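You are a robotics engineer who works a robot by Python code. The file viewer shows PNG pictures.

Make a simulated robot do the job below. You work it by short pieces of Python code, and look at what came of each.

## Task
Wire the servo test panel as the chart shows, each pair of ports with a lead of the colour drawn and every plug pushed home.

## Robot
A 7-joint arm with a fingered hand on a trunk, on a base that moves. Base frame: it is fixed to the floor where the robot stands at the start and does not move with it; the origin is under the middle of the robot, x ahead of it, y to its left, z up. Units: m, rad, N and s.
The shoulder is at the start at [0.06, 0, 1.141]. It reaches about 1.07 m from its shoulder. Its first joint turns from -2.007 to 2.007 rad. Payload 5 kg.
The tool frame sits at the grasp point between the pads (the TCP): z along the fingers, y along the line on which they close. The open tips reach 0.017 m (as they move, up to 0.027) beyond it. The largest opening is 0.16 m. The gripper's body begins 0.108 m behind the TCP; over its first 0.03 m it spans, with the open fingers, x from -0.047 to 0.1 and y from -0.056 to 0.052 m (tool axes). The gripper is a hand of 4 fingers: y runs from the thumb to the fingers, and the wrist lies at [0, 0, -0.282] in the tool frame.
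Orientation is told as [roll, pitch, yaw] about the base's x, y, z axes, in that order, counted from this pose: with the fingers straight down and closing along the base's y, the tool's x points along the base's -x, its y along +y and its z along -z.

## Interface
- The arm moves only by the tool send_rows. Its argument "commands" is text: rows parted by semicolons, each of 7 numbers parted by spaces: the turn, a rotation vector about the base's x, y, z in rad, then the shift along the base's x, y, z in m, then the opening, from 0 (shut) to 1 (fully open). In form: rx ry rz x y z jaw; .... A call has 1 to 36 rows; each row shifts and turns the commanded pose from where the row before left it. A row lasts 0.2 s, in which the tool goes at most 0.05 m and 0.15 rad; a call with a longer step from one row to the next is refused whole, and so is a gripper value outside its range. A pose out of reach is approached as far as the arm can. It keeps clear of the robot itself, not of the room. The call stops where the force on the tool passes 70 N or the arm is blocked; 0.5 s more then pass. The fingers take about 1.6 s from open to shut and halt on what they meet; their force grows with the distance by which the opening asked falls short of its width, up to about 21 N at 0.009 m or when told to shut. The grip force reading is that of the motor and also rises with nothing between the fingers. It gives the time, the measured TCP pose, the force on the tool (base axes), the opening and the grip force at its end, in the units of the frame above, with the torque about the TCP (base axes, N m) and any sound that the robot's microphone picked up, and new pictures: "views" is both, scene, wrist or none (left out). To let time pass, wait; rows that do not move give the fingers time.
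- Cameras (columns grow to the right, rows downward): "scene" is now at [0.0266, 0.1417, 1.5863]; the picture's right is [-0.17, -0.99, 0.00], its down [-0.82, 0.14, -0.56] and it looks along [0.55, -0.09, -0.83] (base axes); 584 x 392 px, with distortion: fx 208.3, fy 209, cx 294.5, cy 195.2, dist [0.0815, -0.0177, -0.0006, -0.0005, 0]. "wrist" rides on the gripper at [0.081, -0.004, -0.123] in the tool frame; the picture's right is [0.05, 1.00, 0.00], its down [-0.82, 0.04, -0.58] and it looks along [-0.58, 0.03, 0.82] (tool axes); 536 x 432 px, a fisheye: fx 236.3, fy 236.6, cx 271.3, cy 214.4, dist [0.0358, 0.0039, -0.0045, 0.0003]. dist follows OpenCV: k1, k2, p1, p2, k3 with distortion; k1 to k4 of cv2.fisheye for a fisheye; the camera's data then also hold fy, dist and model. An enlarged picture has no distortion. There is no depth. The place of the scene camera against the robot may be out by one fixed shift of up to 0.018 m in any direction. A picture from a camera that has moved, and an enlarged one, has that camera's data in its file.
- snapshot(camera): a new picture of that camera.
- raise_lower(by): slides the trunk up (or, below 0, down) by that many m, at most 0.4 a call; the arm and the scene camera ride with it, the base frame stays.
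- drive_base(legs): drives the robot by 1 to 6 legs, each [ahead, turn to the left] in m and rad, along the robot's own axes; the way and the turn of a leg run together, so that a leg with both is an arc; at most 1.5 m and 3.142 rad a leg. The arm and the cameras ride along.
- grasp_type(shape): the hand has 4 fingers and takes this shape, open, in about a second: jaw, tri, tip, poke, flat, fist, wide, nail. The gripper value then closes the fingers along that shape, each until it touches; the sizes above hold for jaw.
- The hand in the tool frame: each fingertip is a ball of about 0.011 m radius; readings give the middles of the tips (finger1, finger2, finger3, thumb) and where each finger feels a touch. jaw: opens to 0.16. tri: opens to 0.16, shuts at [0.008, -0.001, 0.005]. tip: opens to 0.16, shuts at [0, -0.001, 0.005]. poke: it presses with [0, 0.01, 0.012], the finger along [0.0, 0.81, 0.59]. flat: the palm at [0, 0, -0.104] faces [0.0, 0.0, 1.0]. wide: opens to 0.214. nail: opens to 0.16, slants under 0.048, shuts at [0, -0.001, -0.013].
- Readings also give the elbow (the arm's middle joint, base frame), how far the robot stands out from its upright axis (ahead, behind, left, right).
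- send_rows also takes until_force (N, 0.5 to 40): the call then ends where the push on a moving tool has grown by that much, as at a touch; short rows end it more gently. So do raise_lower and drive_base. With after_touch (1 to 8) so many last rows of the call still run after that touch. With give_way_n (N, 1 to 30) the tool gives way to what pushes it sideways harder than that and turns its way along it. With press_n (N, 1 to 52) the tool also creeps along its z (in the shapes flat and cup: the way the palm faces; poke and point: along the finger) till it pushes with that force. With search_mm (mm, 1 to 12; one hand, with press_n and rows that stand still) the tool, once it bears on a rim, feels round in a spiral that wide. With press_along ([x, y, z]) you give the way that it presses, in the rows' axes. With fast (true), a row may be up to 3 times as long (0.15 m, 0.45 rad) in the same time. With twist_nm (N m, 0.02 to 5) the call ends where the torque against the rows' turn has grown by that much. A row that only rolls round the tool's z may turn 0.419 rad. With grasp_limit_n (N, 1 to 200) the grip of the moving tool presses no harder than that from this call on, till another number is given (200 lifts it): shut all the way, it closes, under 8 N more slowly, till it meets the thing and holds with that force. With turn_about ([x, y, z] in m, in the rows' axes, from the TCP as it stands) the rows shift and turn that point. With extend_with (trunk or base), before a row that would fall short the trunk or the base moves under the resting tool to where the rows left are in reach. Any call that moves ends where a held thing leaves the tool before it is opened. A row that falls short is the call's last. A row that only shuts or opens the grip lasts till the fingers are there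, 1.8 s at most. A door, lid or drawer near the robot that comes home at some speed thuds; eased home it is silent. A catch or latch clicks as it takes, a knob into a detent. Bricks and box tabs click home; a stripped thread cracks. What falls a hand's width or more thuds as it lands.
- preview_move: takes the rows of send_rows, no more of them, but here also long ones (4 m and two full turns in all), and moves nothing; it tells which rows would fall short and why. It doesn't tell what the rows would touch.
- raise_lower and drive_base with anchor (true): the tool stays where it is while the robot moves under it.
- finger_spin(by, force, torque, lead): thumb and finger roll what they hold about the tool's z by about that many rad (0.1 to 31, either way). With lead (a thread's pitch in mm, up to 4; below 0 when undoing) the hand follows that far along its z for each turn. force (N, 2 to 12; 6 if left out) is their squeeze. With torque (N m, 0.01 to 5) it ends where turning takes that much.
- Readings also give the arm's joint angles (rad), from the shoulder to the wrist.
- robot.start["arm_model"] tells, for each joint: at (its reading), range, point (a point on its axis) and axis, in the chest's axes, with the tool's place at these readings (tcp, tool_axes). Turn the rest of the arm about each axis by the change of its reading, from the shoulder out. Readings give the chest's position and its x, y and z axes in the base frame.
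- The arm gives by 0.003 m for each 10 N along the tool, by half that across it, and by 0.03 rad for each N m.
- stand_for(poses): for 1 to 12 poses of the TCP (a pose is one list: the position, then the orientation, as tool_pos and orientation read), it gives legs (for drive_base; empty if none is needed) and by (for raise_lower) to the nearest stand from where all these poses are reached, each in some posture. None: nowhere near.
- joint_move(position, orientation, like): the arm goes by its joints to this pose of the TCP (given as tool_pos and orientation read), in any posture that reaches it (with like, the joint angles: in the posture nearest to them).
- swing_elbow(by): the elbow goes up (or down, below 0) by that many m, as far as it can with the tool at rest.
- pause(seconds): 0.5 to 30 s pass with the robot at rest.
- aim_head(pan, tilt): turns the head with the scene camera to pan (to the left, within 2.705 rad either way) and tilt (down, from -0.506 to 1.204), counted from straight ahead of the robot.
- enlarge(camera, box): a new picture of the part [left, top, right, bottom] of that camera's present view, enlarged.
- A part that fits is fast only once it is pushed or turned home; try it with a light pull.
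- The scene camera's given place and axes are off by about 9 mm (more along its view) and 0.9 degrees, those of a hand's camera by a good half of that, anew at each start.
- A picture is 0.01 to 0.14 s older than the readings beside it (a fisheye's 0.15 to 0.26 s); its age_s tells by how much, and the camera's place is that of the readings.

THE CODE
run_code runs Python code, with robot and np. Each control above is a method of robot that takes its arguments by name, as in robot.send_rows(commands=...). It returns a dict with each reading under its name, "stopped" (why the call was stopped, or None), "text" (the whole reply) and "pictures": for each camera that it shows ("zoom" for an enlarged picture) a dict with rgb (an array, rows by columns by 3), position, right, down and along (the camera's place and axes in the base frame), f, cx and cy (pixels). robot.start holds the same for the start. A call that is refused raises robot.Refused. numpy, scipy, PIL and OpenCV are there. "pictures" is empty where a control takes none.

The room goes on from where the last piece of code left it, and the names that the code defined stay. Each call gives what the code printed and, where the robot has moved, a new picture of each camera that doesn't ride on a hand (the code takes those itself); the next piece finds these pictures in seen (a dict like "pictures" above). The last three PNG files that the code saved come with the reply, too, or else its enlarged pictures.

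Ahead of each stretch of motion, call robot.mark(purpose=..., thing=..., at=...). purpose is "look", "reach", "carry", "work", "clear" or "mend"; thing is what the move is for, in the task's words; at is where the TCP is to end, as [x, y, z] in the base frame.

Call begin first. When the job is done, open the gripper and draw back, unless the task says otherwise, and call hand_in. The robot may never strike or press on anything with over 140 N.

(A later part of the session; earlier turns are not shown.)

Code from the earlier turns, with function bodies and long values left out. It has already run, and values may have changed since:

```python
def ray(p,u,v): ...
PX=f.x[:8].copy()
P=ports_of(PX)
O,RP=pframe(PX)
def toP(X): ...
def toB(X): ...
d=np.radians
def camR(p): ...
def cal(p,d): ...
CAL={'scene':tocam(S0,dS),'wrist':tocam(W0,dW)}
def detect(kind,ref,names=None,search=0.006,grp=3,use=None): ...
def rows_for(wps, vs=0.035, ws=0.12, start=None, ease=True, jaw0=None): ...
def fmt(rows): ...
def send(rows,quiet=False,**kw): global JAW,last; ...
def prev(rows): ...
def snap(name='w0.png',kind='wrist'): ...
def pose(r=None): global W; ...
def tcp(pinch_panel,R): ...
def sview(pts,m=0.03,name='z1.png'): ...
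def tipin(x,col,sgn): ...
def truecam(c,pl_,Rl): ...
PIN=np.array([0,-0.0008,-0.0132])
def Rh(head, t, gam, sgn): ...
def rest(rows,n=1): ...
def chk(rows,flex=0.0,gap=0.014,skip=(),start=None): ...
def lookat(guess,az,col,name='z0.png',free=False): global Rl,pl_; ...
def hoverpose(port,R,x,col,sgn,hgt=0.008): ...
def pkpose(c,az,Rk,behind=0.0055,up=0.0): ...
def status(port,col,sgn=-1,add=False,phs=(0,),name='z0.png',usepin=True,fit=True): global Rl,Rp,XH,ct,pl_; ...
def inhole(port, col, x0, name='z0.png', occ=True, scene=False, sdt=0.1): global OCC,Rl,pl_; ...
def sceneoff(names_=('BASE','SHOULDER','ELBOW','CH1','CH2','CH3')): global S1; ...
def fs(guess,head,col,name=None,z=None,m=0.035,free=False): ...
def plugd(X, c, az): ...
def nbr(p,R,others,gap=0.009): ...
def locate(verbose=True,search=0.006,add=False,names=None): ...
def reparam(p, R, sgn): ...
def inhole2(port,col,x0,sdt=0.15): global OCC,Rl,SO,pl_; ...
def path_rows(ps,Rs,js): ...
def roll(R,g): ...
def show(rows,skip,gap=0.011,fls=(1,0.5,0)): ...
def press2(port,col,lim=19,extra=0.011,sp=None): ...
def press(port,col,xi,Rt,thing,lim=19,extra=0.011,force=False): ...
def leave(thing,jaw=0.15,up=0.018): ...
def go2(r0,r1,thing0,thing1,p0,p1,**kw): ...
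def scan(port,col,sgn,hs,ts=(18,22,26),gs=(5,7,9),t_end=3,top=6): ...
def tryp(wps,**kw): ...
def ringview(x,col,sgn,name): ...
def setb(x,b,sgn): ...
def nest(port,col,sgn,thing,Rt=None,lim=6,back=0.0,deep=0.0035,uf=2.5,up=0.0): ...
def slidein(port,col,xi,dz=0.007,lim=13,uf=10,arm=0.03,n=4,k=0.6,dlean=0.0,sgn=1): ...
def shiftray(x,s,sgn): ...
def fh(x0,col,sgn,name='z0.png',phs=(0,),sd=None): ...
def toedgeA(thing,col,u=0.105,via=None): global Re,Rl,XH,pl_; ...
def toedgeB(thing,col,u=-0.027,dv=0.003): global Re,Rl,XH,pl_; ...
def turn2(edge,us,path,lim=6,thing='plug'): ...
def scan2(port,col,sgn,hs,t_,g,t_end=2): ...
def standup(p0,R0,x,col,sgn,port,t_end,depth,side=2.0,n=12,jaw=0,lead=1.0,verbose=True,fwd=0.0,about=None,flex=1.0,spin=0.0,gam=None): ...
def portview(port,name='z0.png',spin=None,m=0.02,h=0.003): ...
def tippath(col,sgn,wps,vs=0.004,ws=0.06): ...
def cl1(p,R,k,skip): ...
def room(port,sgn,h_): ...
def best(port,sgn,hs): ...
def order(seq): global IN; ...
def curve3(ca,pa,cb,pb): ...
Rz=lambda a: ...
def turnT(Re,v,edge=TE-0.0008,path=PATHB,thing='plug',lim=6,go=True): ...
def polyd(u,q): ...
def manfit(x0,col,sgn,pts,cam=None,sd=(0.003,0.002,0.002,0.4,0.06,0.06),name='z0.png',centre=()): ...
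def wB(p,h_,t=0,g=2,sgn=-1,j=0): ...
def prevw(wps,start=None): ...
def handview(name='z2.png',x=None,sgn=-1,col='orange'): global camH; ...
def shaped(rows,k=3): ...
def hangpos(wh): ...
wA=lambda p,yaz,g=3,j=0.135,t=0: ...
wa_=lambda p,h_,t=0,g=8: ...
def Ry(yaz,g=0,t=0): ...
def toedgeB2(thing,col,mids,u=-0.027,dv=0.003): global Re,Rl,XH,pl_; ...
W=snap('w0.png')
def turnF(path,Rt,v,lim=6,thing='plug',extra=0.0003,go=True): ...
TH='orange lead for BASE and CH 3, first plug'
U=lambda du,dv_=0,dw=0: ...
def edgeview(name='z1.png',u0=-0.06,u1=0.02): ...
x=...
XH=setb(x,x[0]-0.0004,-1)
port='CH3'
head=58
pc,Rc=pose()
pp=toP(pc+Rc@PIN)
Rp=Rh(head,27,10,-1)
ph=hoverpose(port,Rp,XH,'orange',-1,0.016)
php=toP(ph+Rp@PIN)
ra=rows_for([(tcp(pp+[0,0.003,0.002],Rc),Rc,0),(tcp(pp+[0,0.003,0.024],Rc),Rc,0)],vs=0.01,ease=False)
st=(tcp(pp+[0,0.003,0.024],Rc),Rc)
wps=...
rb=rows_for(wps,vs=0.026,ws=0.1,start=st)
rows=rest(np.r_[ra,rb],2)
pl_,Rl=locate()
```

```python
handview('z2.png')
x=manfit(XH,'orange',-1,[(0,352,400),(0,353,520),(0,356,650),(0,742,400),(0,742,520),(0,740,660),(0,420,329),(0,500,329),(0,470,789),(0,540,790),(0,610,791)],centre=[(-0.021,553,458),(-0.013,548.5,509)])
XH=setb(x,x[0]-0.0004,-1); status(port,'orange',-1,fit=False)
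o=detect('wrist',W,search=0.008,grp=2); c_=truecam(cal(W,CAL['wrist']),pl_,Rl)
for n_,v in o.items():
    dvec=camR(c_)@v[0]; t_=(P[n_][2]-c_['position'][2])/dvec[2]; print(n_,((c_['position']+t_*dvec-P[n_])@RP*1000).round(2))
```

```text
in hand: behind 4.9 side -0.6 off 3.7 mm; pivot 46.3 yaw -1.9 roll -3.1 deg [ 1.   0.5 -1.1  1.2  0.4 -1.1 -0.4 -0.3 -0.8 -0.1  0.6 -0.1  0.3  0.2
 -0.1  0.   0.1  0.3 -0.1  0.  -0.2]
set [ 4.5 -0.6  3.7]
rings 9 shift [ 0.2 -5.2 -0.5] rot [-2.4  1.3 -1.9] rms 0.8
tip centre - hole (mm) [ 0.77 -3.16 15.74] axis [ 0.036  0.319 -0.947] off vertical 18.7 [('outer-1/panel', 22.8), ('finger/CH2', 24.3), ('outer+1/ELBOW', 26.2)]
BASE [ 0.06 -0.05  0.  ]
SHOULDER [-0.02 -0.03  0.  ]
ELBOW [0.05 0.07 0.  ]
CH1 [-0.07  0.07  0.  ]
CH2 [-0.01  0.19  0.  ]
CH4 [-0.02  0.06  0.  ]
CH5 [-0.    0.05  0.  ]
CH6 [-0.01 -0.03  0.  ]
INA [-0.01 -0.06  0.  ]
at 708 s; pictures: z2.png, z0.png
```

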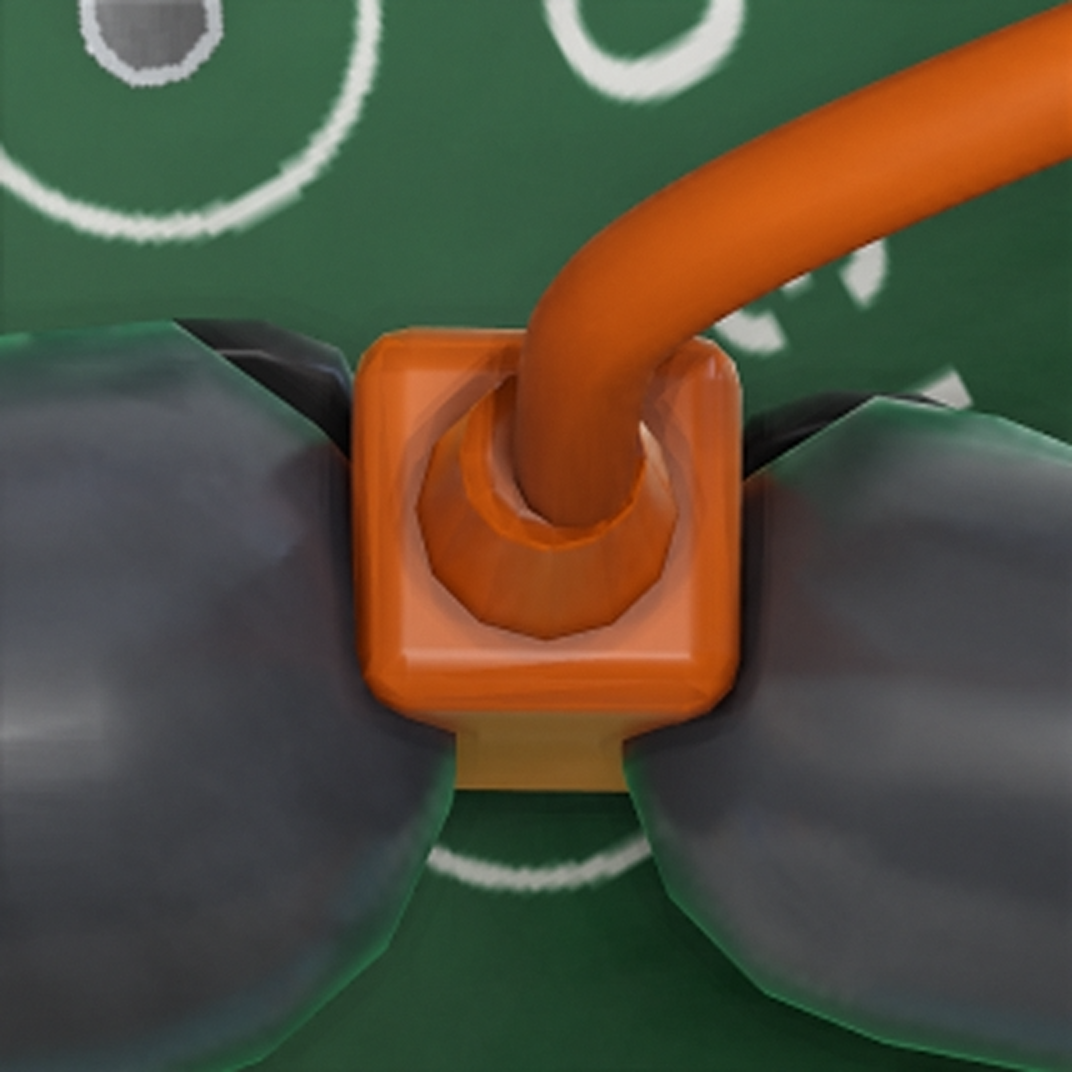

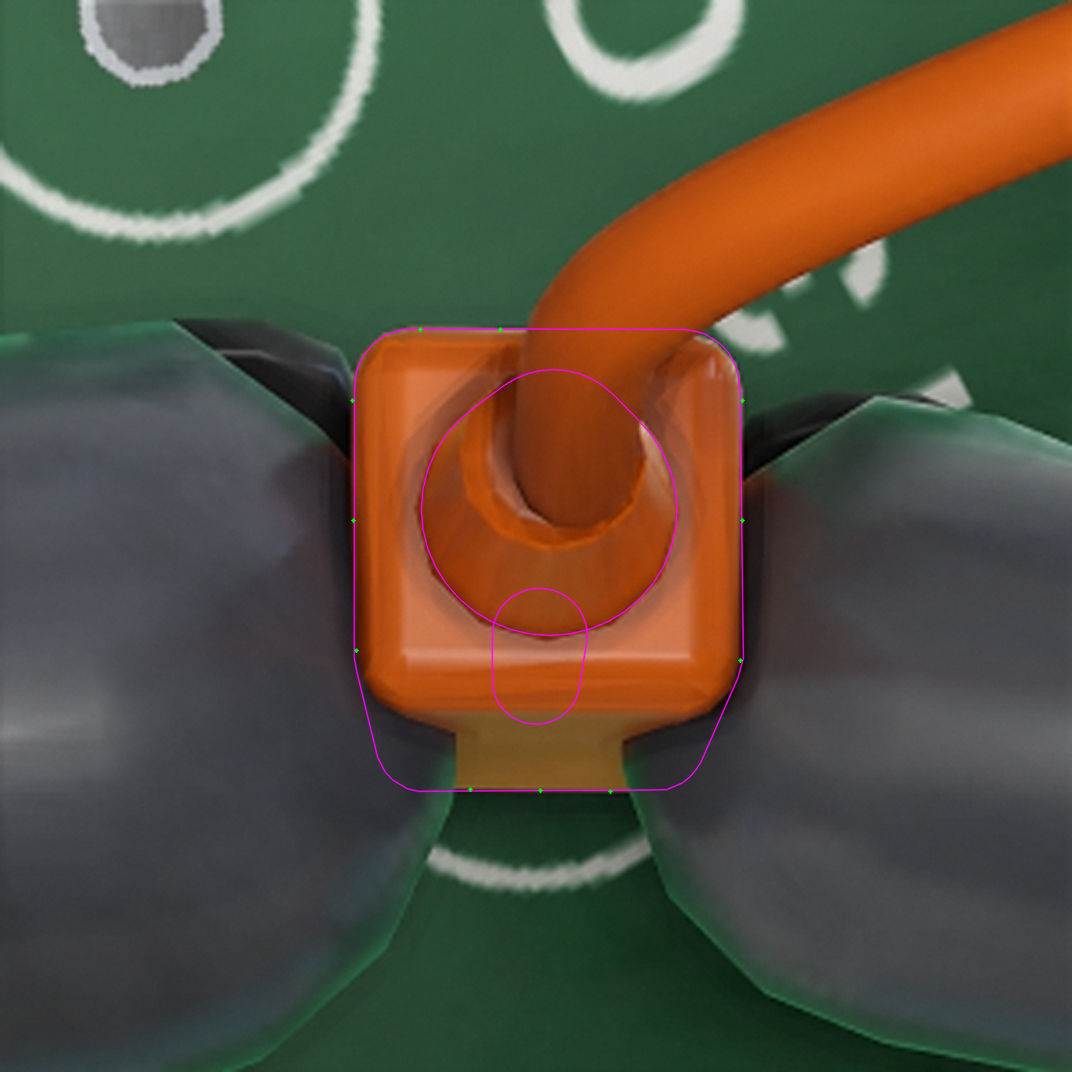

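```python
nest(port,'orange',-1,TH,lim=5,uf=2.8); handview('z2.png')
```

```text
stop: stopped in row 8: the force on the tool changed by as much as was aske | t 710.3 TCP [0.1099 0.1101 0.0176] F [ 0.4 -0.5  0.8] M [ 0.04  0.02 -0.03] gap 0.0054 grip 5.0 q [ 0.03  1.04  0.82  1.5  -1.44  1.78 -2.56]
   touch: [-, [-0.0002, 0.0043, -0.0116], -, [-0.001, -0.0086, -0.0093]]
rings 8 shift [ 0.2 -2.1  1. ] rot [-0.6  1.2 -0.9] rms 0.45
tip centre - hole (mm) [-0.02  0.68 -0.88] axis [ 0.037  0.32  -0.947] off vertical 18.8 [('outer-1/panel', 6.2), ('nail/panel', 11.6), ('thumb/panel', 13.6)]
at 710 s; pictures: scene, z0.png, z2.png
```

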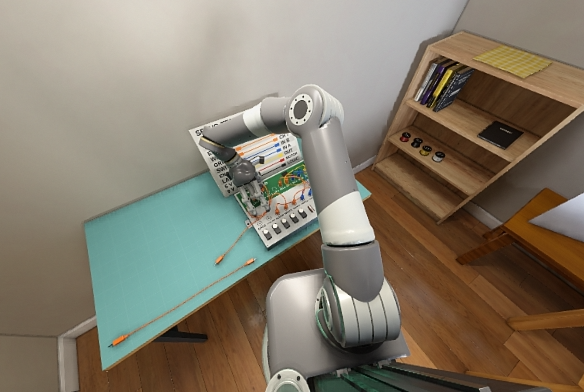

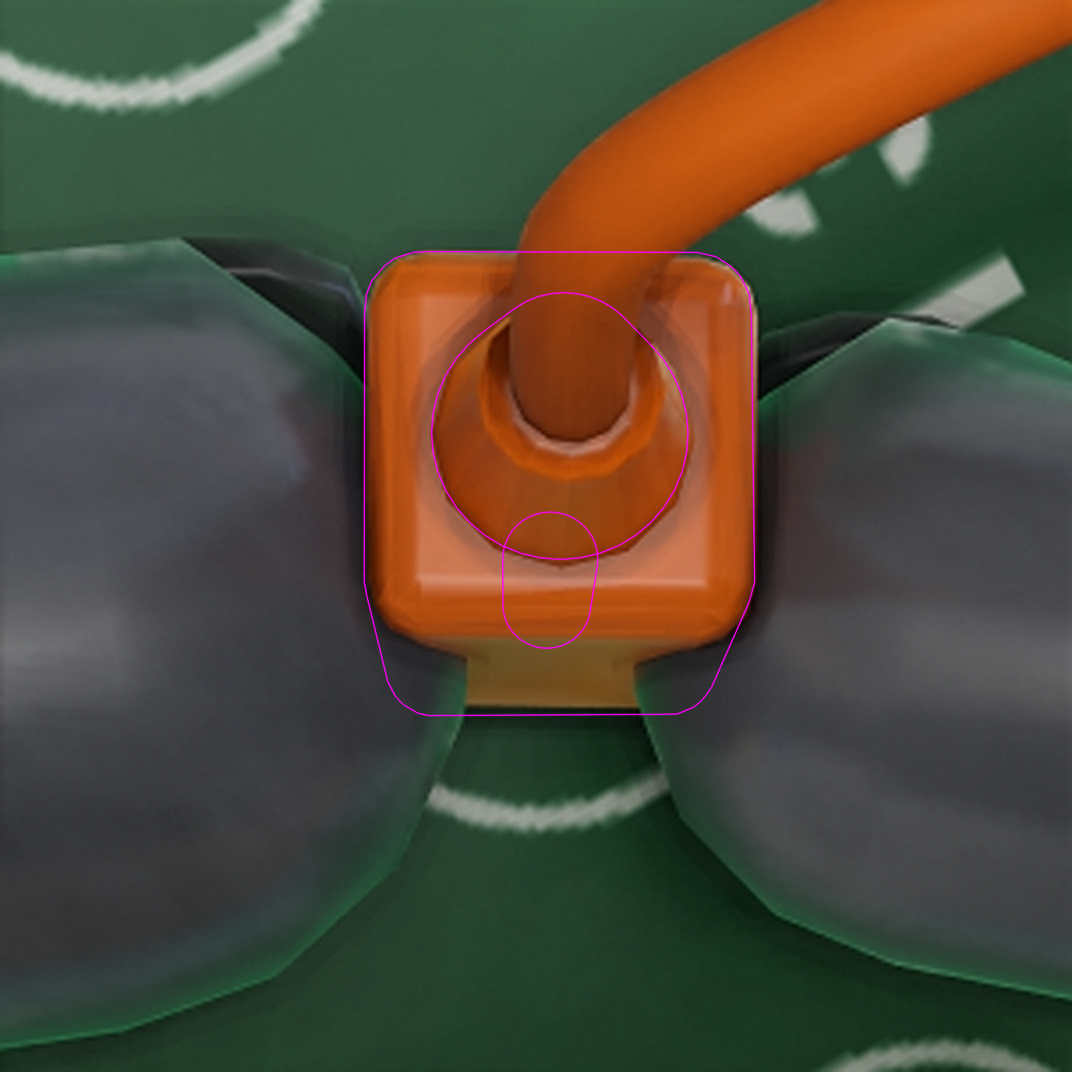

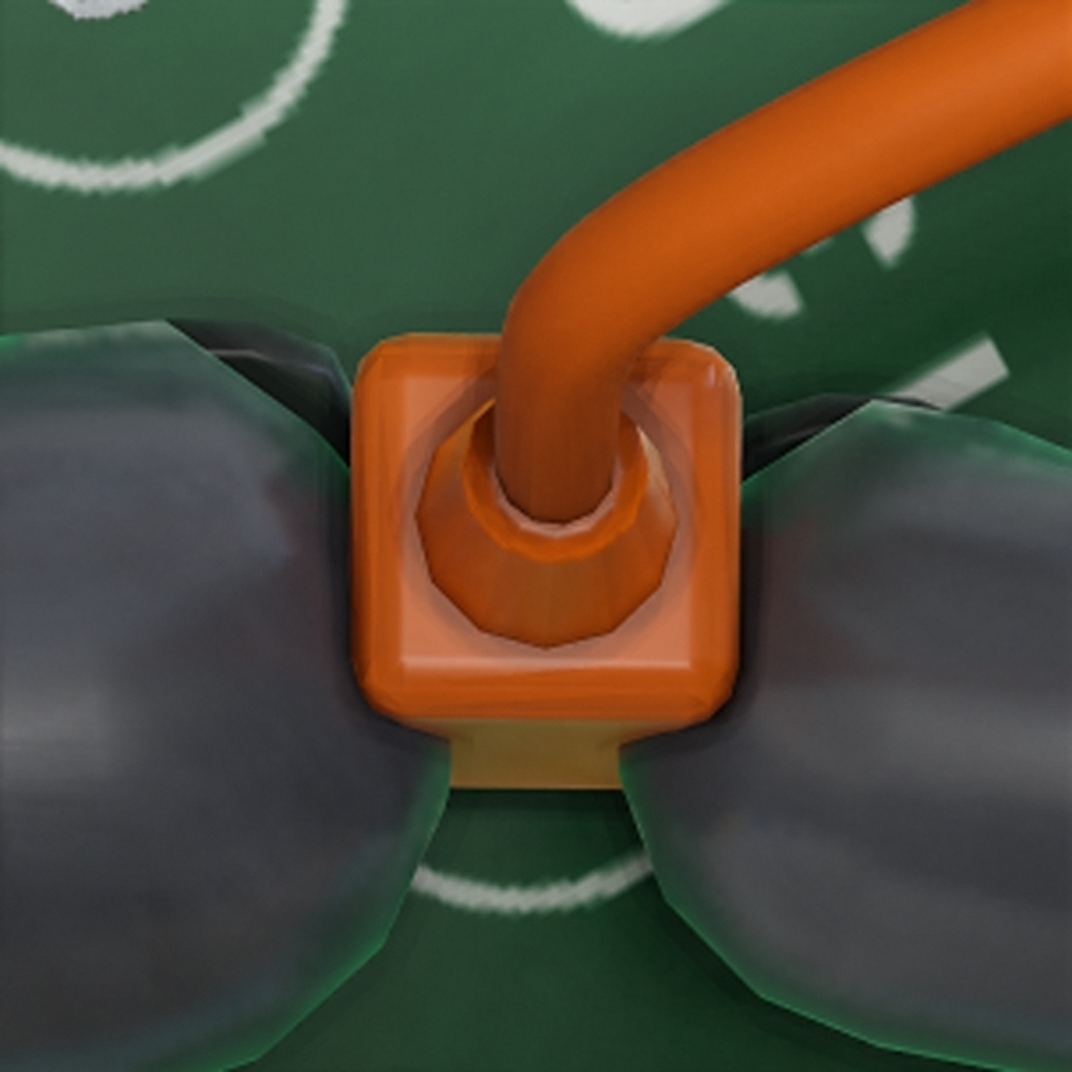

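```python
x=manfit(XH,'orange',-1,[(0,351,400),(0,352,520),(0,354,650),(0,742,400),(0,741,520),(0,739,660),(0,410,333),(0,480,333),(0,470,788),(0,540,789),(0,610,789)],centre=[(-0.021,555,471),(-0.013,547,517)],name='z1.png')
XH=setb(x,x[0]-0.0004,-1); status(port,'orange',-1,fit=False)
rows,x1=standup(pl_,Rl,XH,'orange',-1,port,2,0.002,gam=5.5); t=robot.preview_move(commands=fmt(rows))['text']; print(t[:40])
tip=(pl_+Rl@tipin(XH,'orange',-1)[0]-P[port])
if t.startswith('every') and tip[2]<0.0002 and np.hypot(*tip[:2])<0.0013:
    robot.mark(purpose='work',thing=TH,at=list(standup.end[0]))
    send(rest(rows,1),grasp_limit_n=5,until_force=7)
    xi=inhole(port,'orange',[0.0113,PX[3]+d(head),0,0],sdt=0.15); snap('w0.png')
```

```text
in hand: behind 4.4 side -0.6 off 3.7 mm; pivot 47.2 yaw -2.4 roll -2.7 deg [ 1.   0.  -1.5  0.9  0.2 -1.1  0.1  0.3 -0.2  0.2  0.1 -0.1 -0.1  0.7
 -0.2 -0.   0.   0.   0.  -0.1  0.1]
set [ 4.  -0.6  3.6]
rings 8 shift [ 0.2 -2.1  1. ] rot [-0.6  1.2 -0.9] rms 0.45
tip centre - hole (mm) [-0.1   0.1  -0.56] axis [ 0.036  0.304 -0.952] off vertical 17.8 [('outer-1/panel', 6.2), ('nail/panel', 11.6), ('thumb/panel', 13.6)]
pivot by 41 side 1.9 [('outer-1/panel', 6.2), ('outer-1/panel', 6.5), ('outer-1/panel', 6.8), ('outer-1/panel', 7.1), ('finger/CH2', 6.5)] roll 5.5 | 5.5 lower: [('outer-1/panel', 1.9), ('outer+1/panel', 3.9), ('finger/CH2', 6.2)] open [('finger/CH2', 6.2)] [('finger/CH2', 6.2)]
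every row is in reach
fingertips at the 
stop:  | t 713.4 TCP [0.1127 0.1217 0.0145] F [ 1.1 -0.3  1.6] M [ 0.01 -0.01 -0.03] gap 0.0054 grip 4.9 q [ 0.4   1.02  1.09  1.79 -1.34  1.3  -2.32]
   touch: [-, [-0.0001, 0.0036, -0.0122], -, [0.0012, -0.0084, -0.006]]
CH3 gap 12.79 mm spin 59 tilt u -1.1 v -3.2 deg n 111 score 89 pinch [ 1.2  2.9 27.5]
at 713 s; pictures: scene, z1.png, z0.png, w0.png
```

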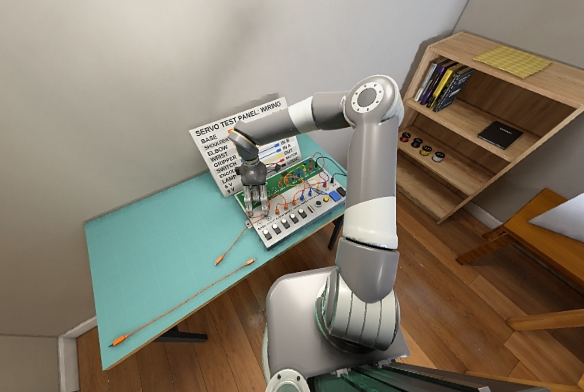

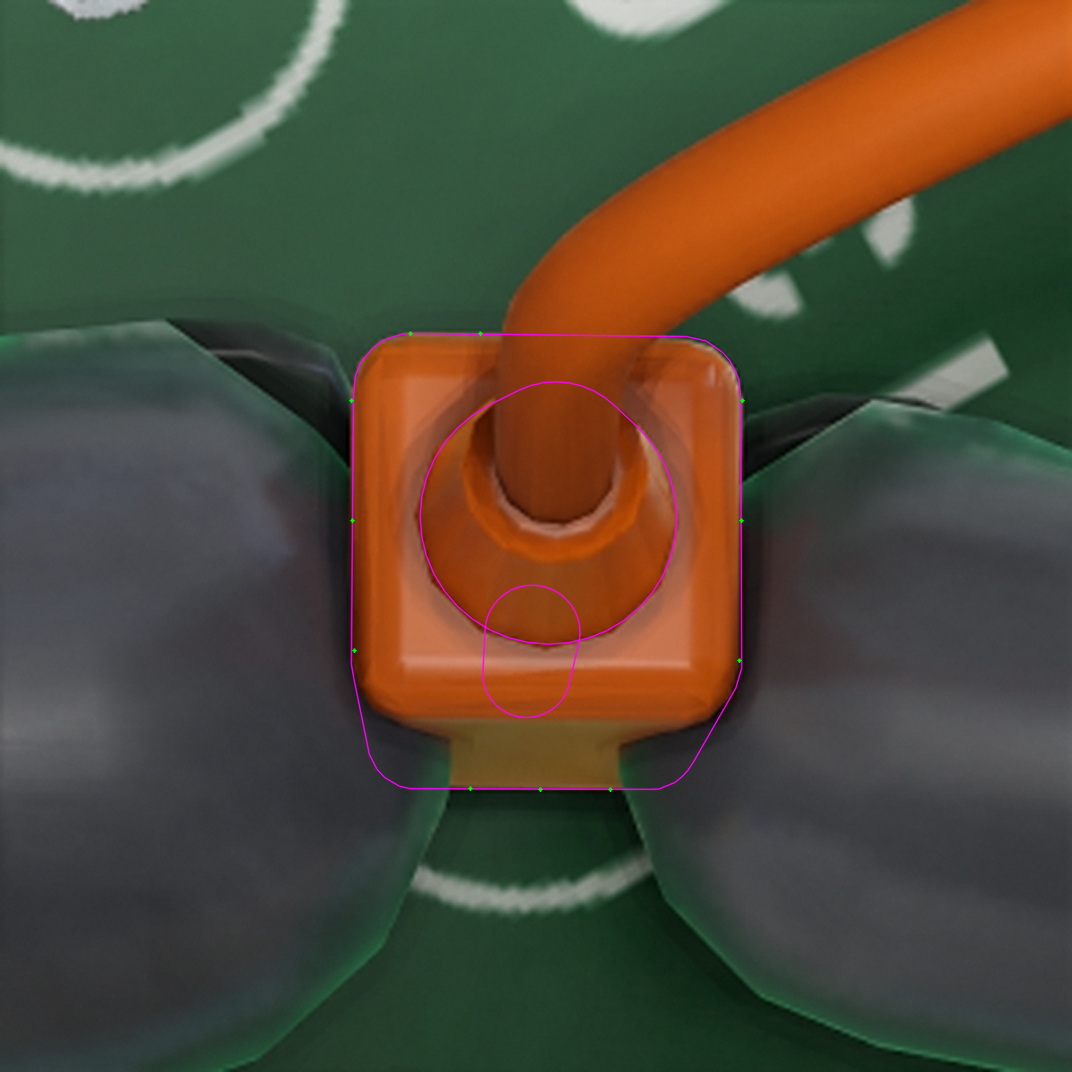

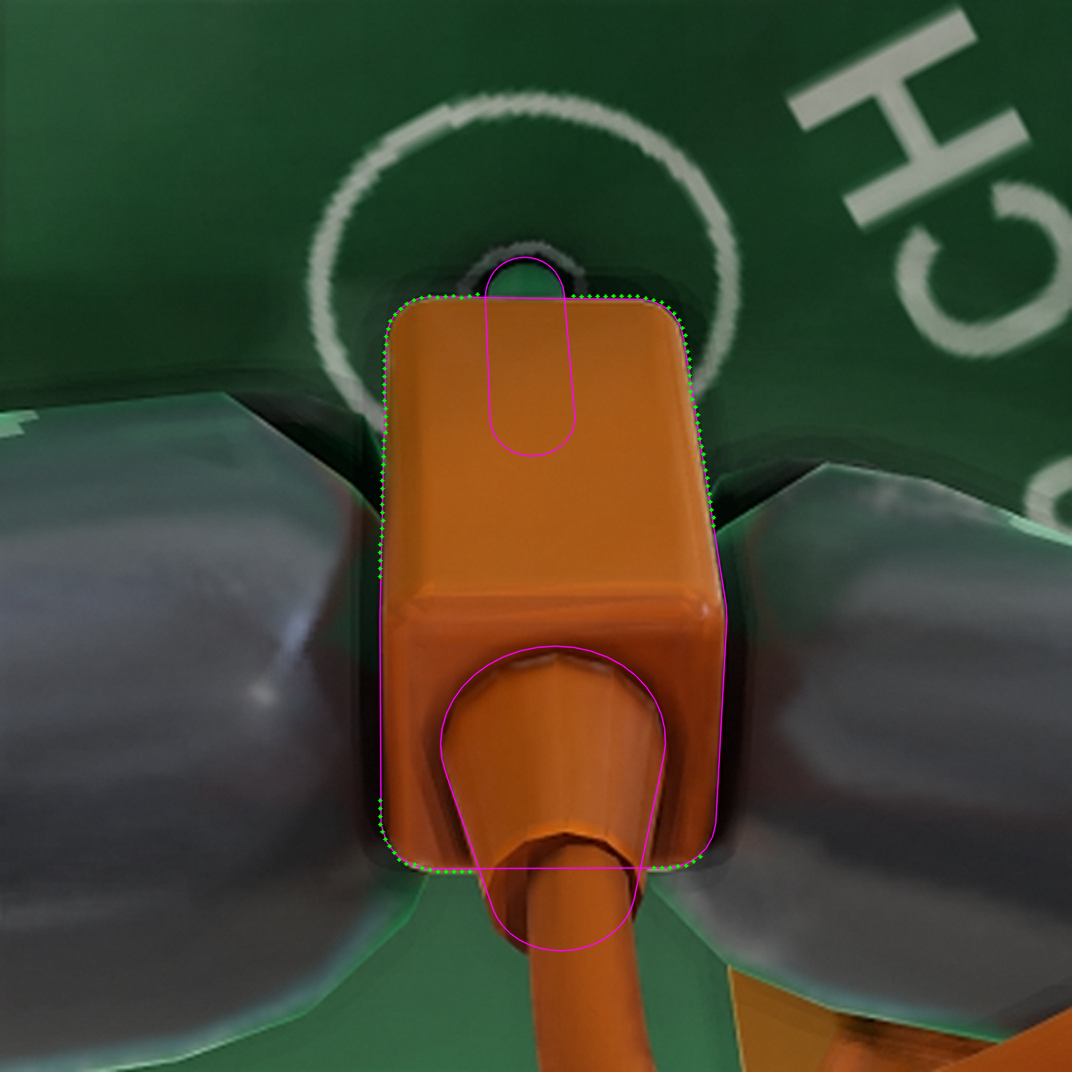

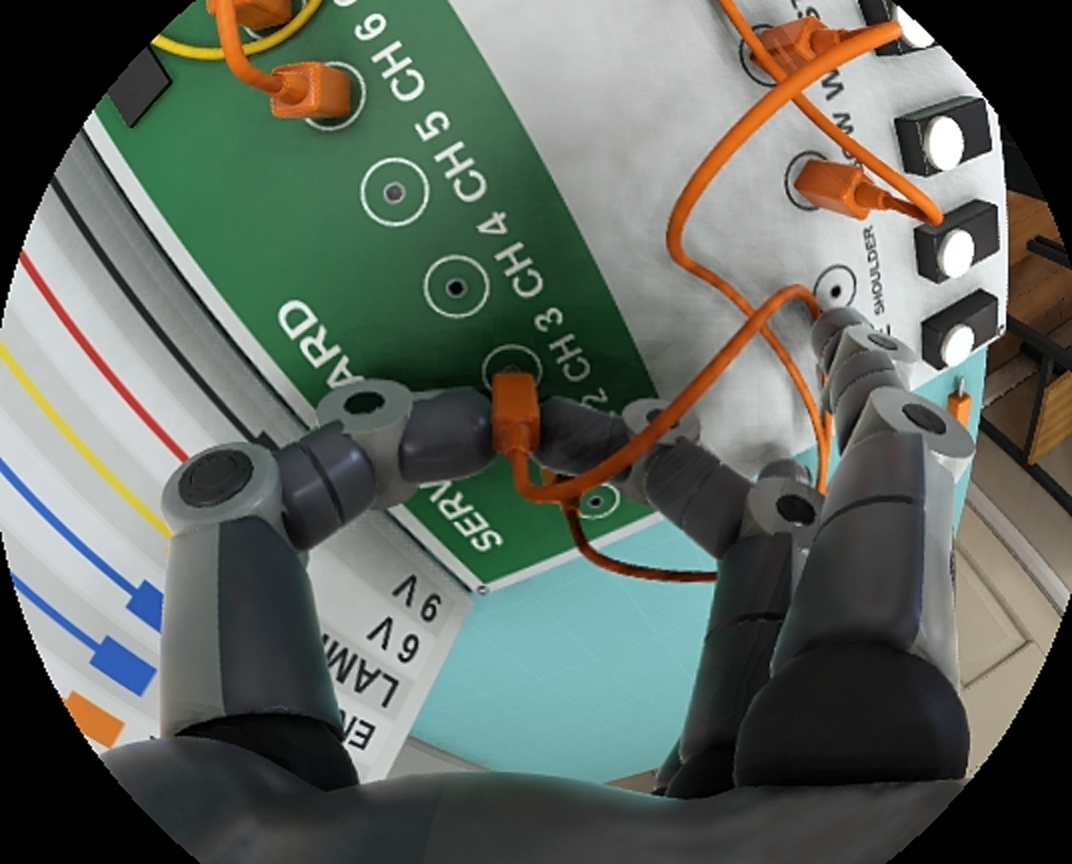

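```python
rows=slidein(port,'orange',xi,dz=0.0058,sgn=-1,k=0.5,dlean=1)
robot.mark(purpose='work',thing=TH,at=list(pose()[0]+rows[:,3:6].sum(0)))
send(rows,grasp_limit_n=13,until_force=10)
xi=inhole(port,'orange',[0.007,xi[1],0,0],sdt=0.05)
```

```text
n 5 clear [('outer-1/panel', 1.2), ('outer-1/panel', 2.7), ('outer-1/panel', 4.1)] end outer-1/panel 1.2
lean 2.0 -> 1.0
stop:  | t 715.0 TCP [0.1135 0.1221 0.0099] F [ 0.1 -3.1  3.2] M [-0.06 -0.02  0.01] gap 0.0037 grip 13.0 q [ 0.41  1.03  1.09  1.8  -1.34  1.28 -2.32]
   touch: [-, [0.0003, 0.0036, -0.0081], -, [0.0013, -0.0078, -0.0052]]
CH3 gap 6.75 mm spin 59 tilt u 1.0 v -1.3 deg n 119 score 89 pinch [ 1.7  3.3 22.5]
at 715 s; pictures: scene, z0.png
```

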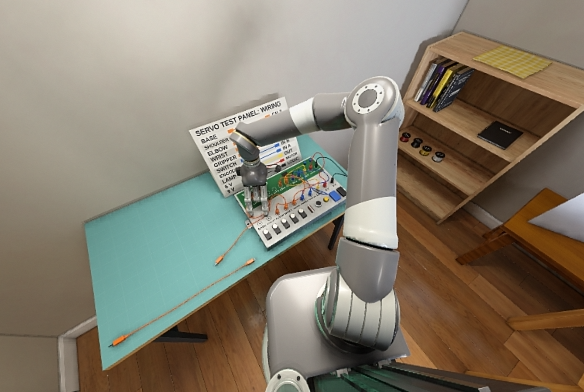

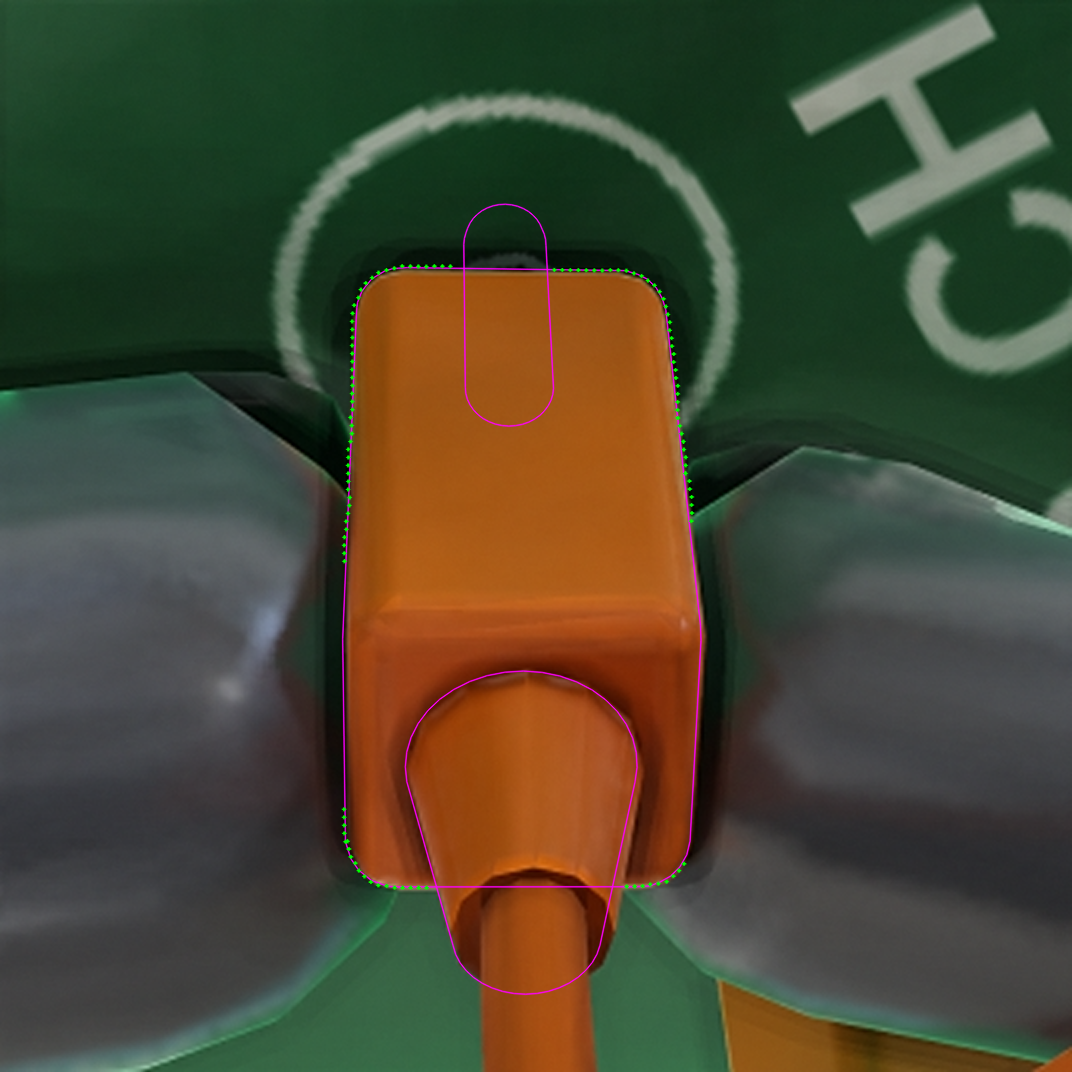

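```python
press(port,'orange',xi,Rh(head,0,3,-1),TH); snap('w0.png')
SO=sceneoff(('BASE','SHOULDER','CH4','CH5','CH1')); sview([toB([0.2,0.05,0]),toB([-0.13,0.05,0]),toB([0.2,0.5,-0.036]),toB([-0.13,0.5,-0.036])],0.01,'z1.png')
```

```text
n 5 clear [('finger/CH2', 6.1), ('finger/CH2', 7.2), ('finger/CH2', 9.6)] end nail/CH2 13.3
stop:  | t 716.5 TCP [0.1127 0.1198 0.0253] F [ 0.3  0.2 -0.1] M [-0.02  0.01  0.03] gap 0.0213 grip 0.0 q [ 0.44  0.98  1.11  1.84 -1.33  1.25 -2.27]
   mean force: [0.51, 0.05, -0.24]
CH3 gap 6.23 mm spin 62 tilt u 0.5 v -2.4 deg n 154 score 129 pinch [-0.2  0.1 38.3]
stop: stopped in row 11: the force on the tool changed by as much as was ask | t 719.9 TCP [0.1141 0.1198 0.0186] F [-0.9 -1.   2.4] M [-0.   -0.01 -0.02] gap 0.0034 grip 21.2 q [ 0.43  0.99  1.1   1.84 -1.34  1.23 -2.26]
   touch: [-, [0.0005, 0.0039, -0.0028], -, [0.0009, -0.0078, -0.0028]] | heard: snap
CH3 gap 0.27 mm spin 59 tilt u 0.4 v -0.8 deg n 134 score 100 pinch [ 1.   1.1 32.2]
['6V', 'MOTOR', '9V', 'LOGIC', 'OUT', 'LAMP', 'INB', 'SWITCH', 'INA', 'ENCODER', 'CH7', 'GRIPPER', 'CH6', 'ELBOW', 'CH2', 'WRIST', 'CH3']
scene off [-0.7  0.2  0. ] 4
at 720 s; pictures: scene, z0.png, w0.png, z1.png
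```

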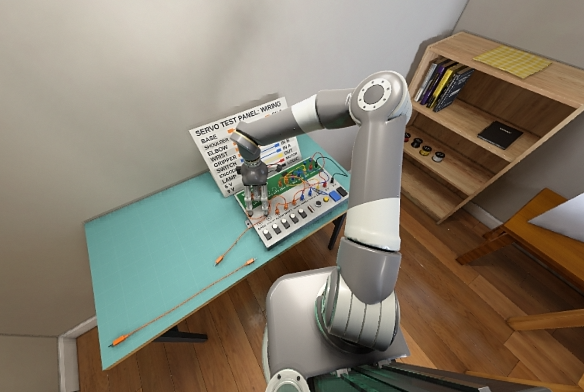

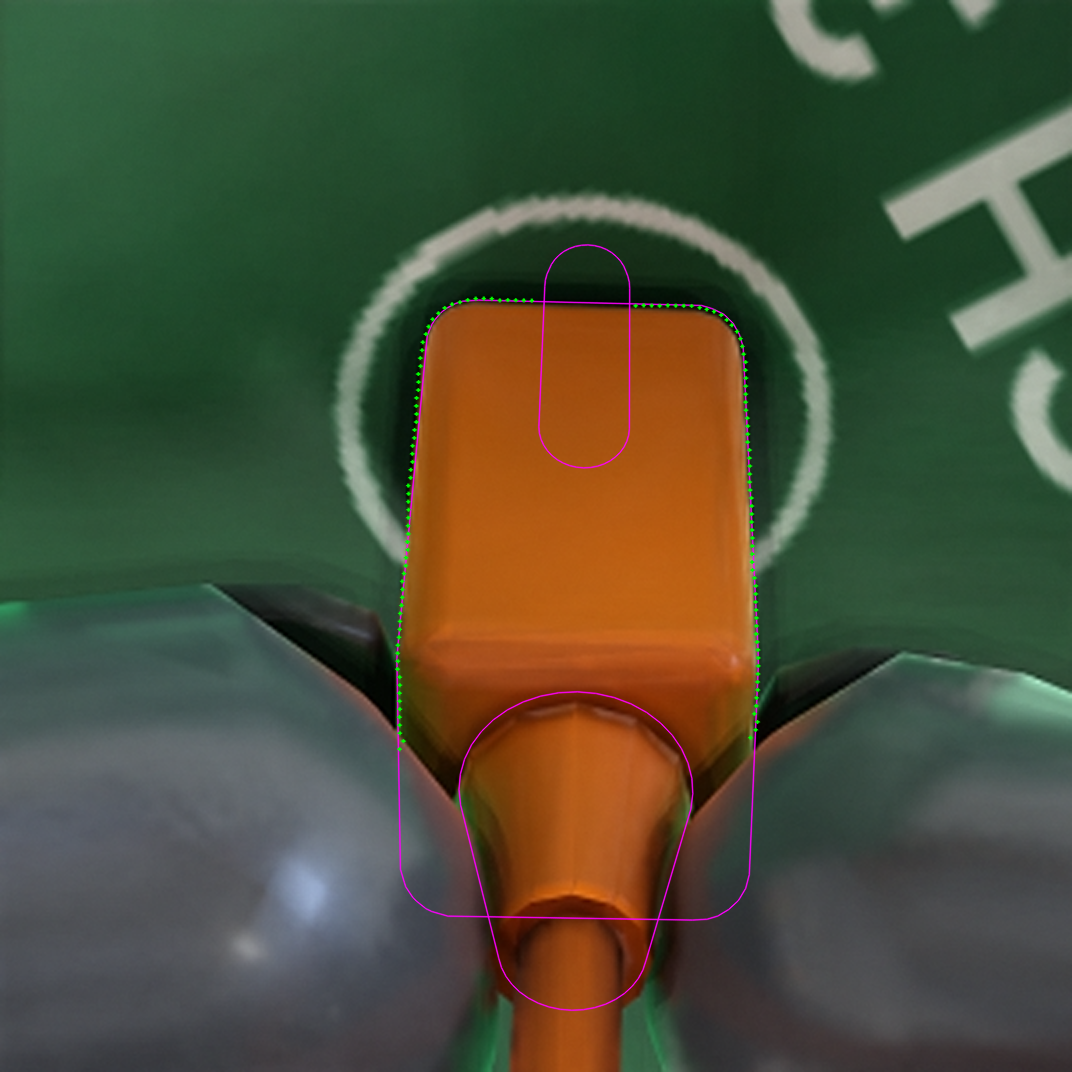

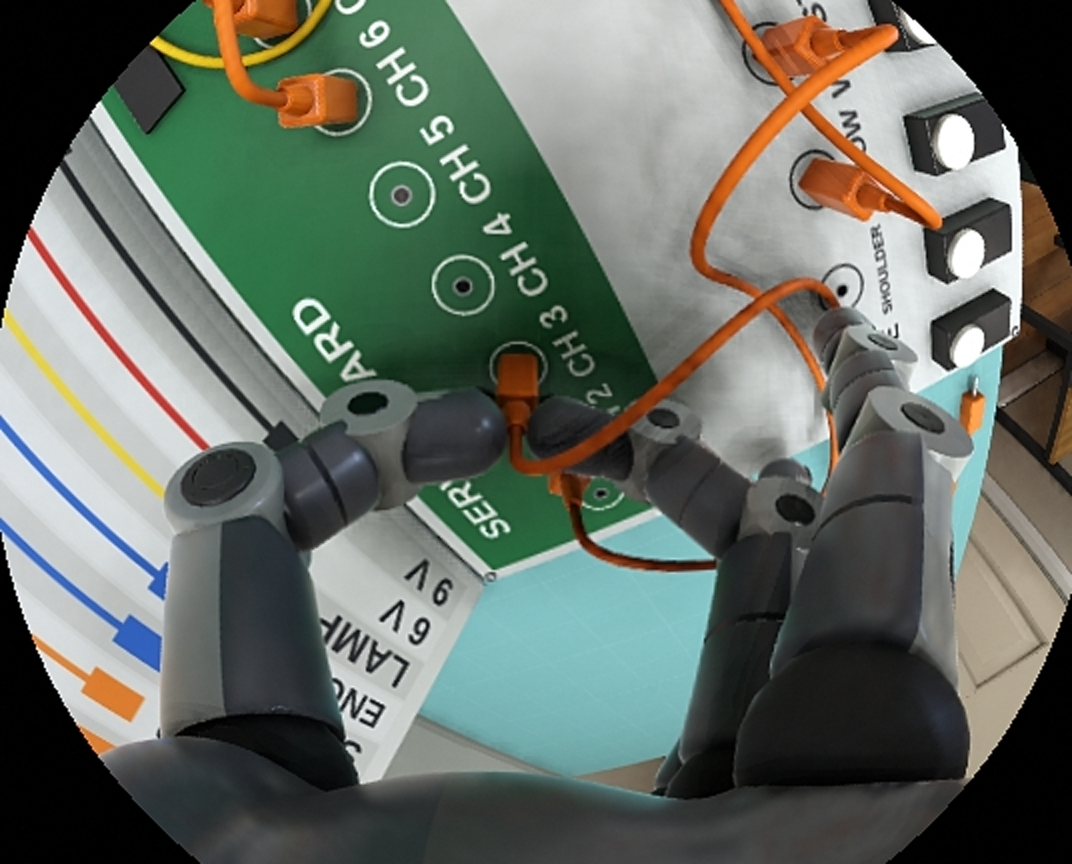

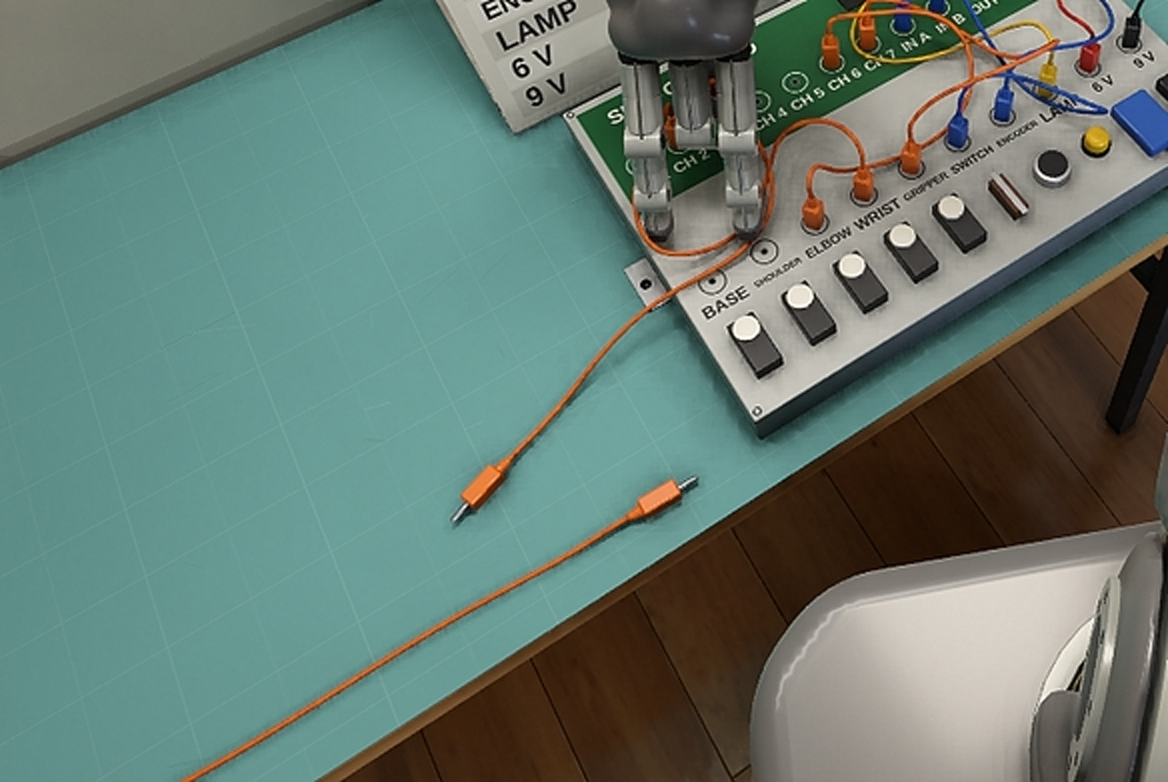

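```python
cam=sview([toB([0.2,0.05,0]),toB([-0.13,0.05,0]),toB([0.2,0.5,-0.036]),toB([-0.13,0.5,-0.036])],0.01,'z1.png')
o_,dv_=ray(cam,482/2,486/2); g=o_+dv_*((toB([0,0,-0.03])[2]-o_[2])/dv_[2]); print(toP(g))
c,az=fs(g,110,'orange',name='z0.png',m=0.03); hk=np.degrees(az-PX[3])
TH0=TH; TH='orange lead for BASE and CH 3, second plug'
r0,p0,Rc=leave('',0.15)
Rk=Rh(hk,0,3,1); pk=pkpose(c,az,Rk,0.004,0.016); kp=toP(pk+Rk@PIN)
print(nbr(pkpose(c,az,Rk,0.004),Rk,['orC'],gap=0.011))
r1=tryp([wA([0.122,0.128,0.08],148),wA([0.112,0.165,0.135],138),wA([0.04,0.29,0.125],80),wA(kp+[0.004,-0.006,0.05],hk-85),(pk,Rk,0.135)],start=(p0,Rc),jaw0=0.15,ws=0.135); chk(r1,flex=0,gap=0.012,start=(p0,Rc))
```

```text
[-0.03064048  0.373506   -0.03      ]
orange at [-31.1 373.2 -30. ] heading 110.1 pitch 0.0 roll 0.0 n 77 score 74
{'orC': [43.7, 37.7, 67.8]}
23 every row is in reach

n 23 clear [('nail/table', 14.3), ('nail/CH2', 22.5), ('nail/table', 27.8)] end nail/table 14.3
at 720 s; pictures: scene, z1.png, z0.png
```

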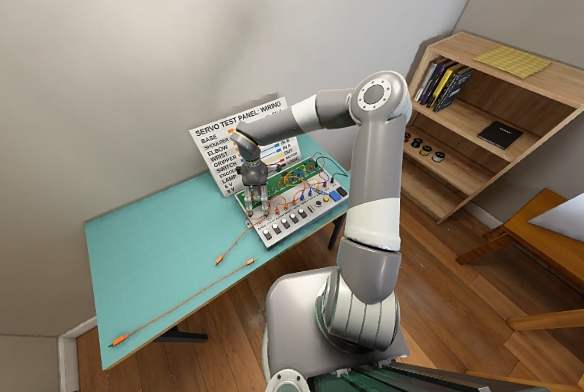

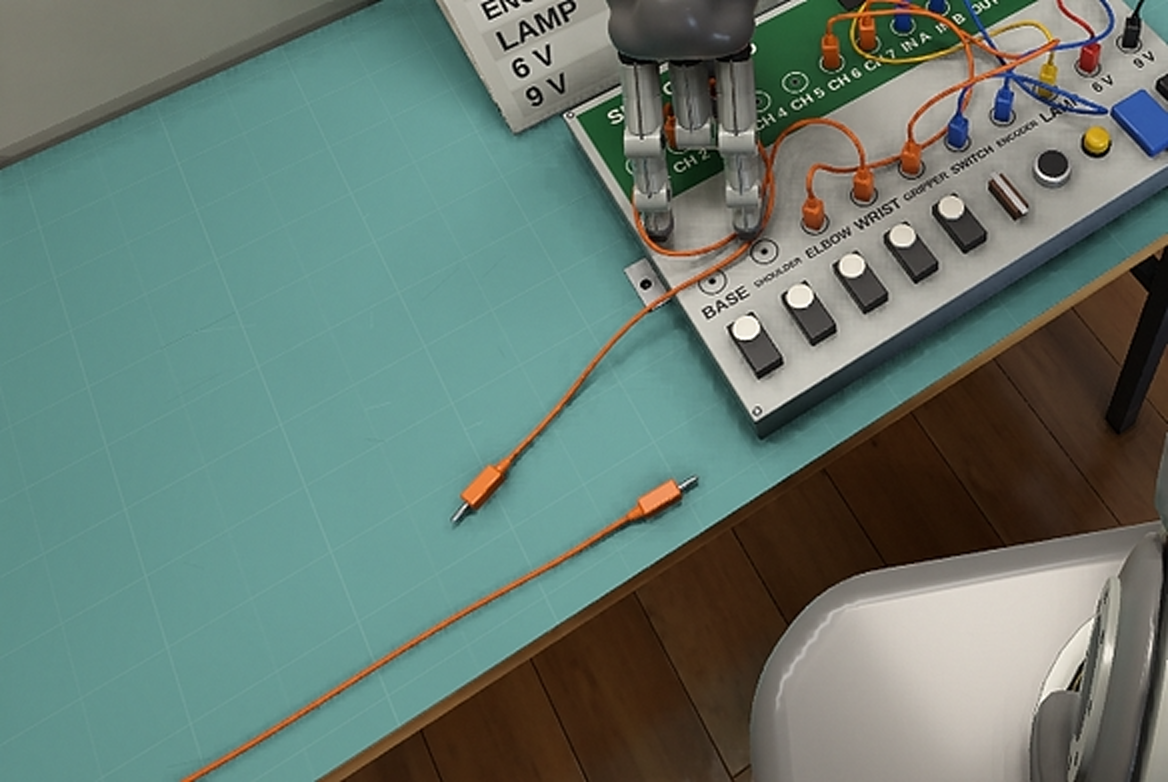

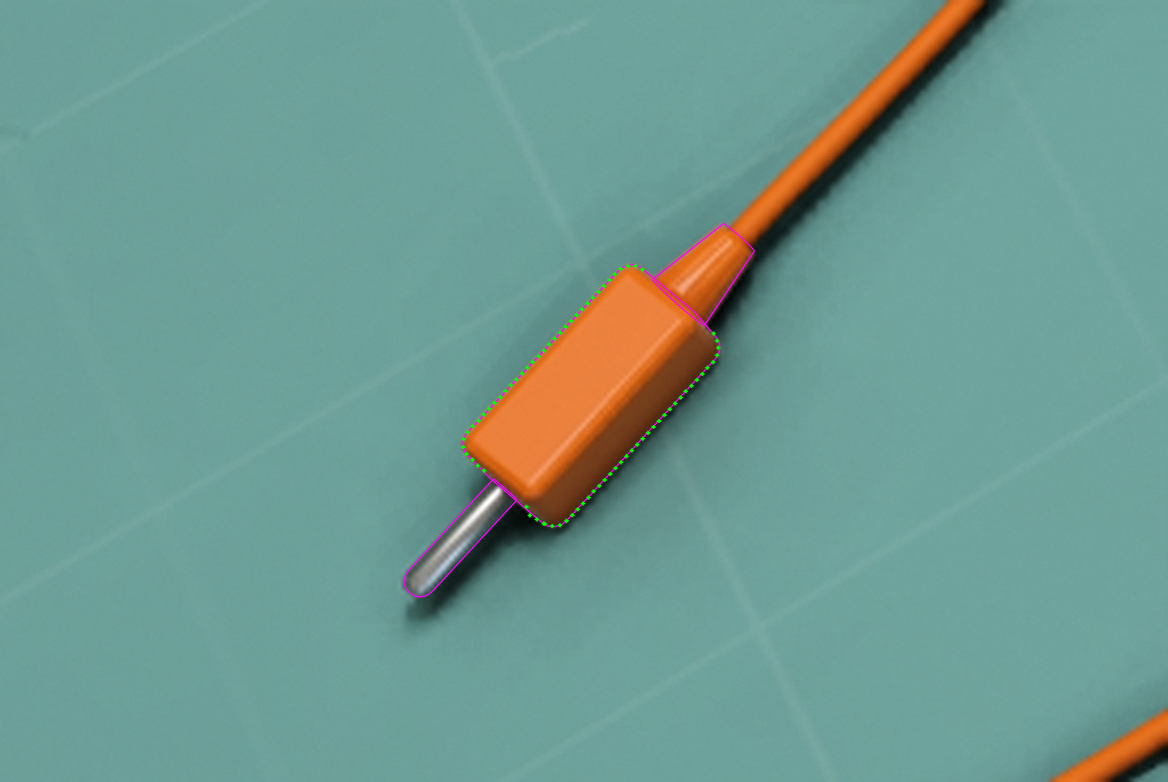

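```python
go2(r0,r1,TH0,TH,p0,pk)
c,az,_,_=lookat(c,az,'orange'); snap('w0.png')
SO=sceneoff(('BASE','SHOULDER','CH4','CH5','CH1')); sview([toB([0.2,0.0,0.05]),toB([-0.05,0.0,0]),toB([0.2,0.28,0]),toB([-0.05,0.28,0])],0.01,'z1.png')
```

```text
stop: stopped in row 17: the force on the tool passed its limit at 75 N (the | t 725.4 TCP [0.0006 0.3012 0.0677] F [2.4 5.8 2.4] M [-0.41  0.11  0.13] gap 0.0406 grip 0.1 q [ 0.01  0.57  0.99  2.13 -0.98  0.99  0.15]
   heard: pop, pop | stops so far: 1, the hardest at 75 N
rings 6 shift [ 5.7  0.1 -4.2] rot [-3.1 -1.3 24.8] rms 2.41
orange at [-26.9 368.7 -30. ] heading 105.8 pitch 0.0 roll -0.4 n 146 score 118
scene off [-0.8  0.4  0. ] 5
at 726 s; hardest force stop 75 N; pictures: scene, z0.png, w0.png, z1.png
```

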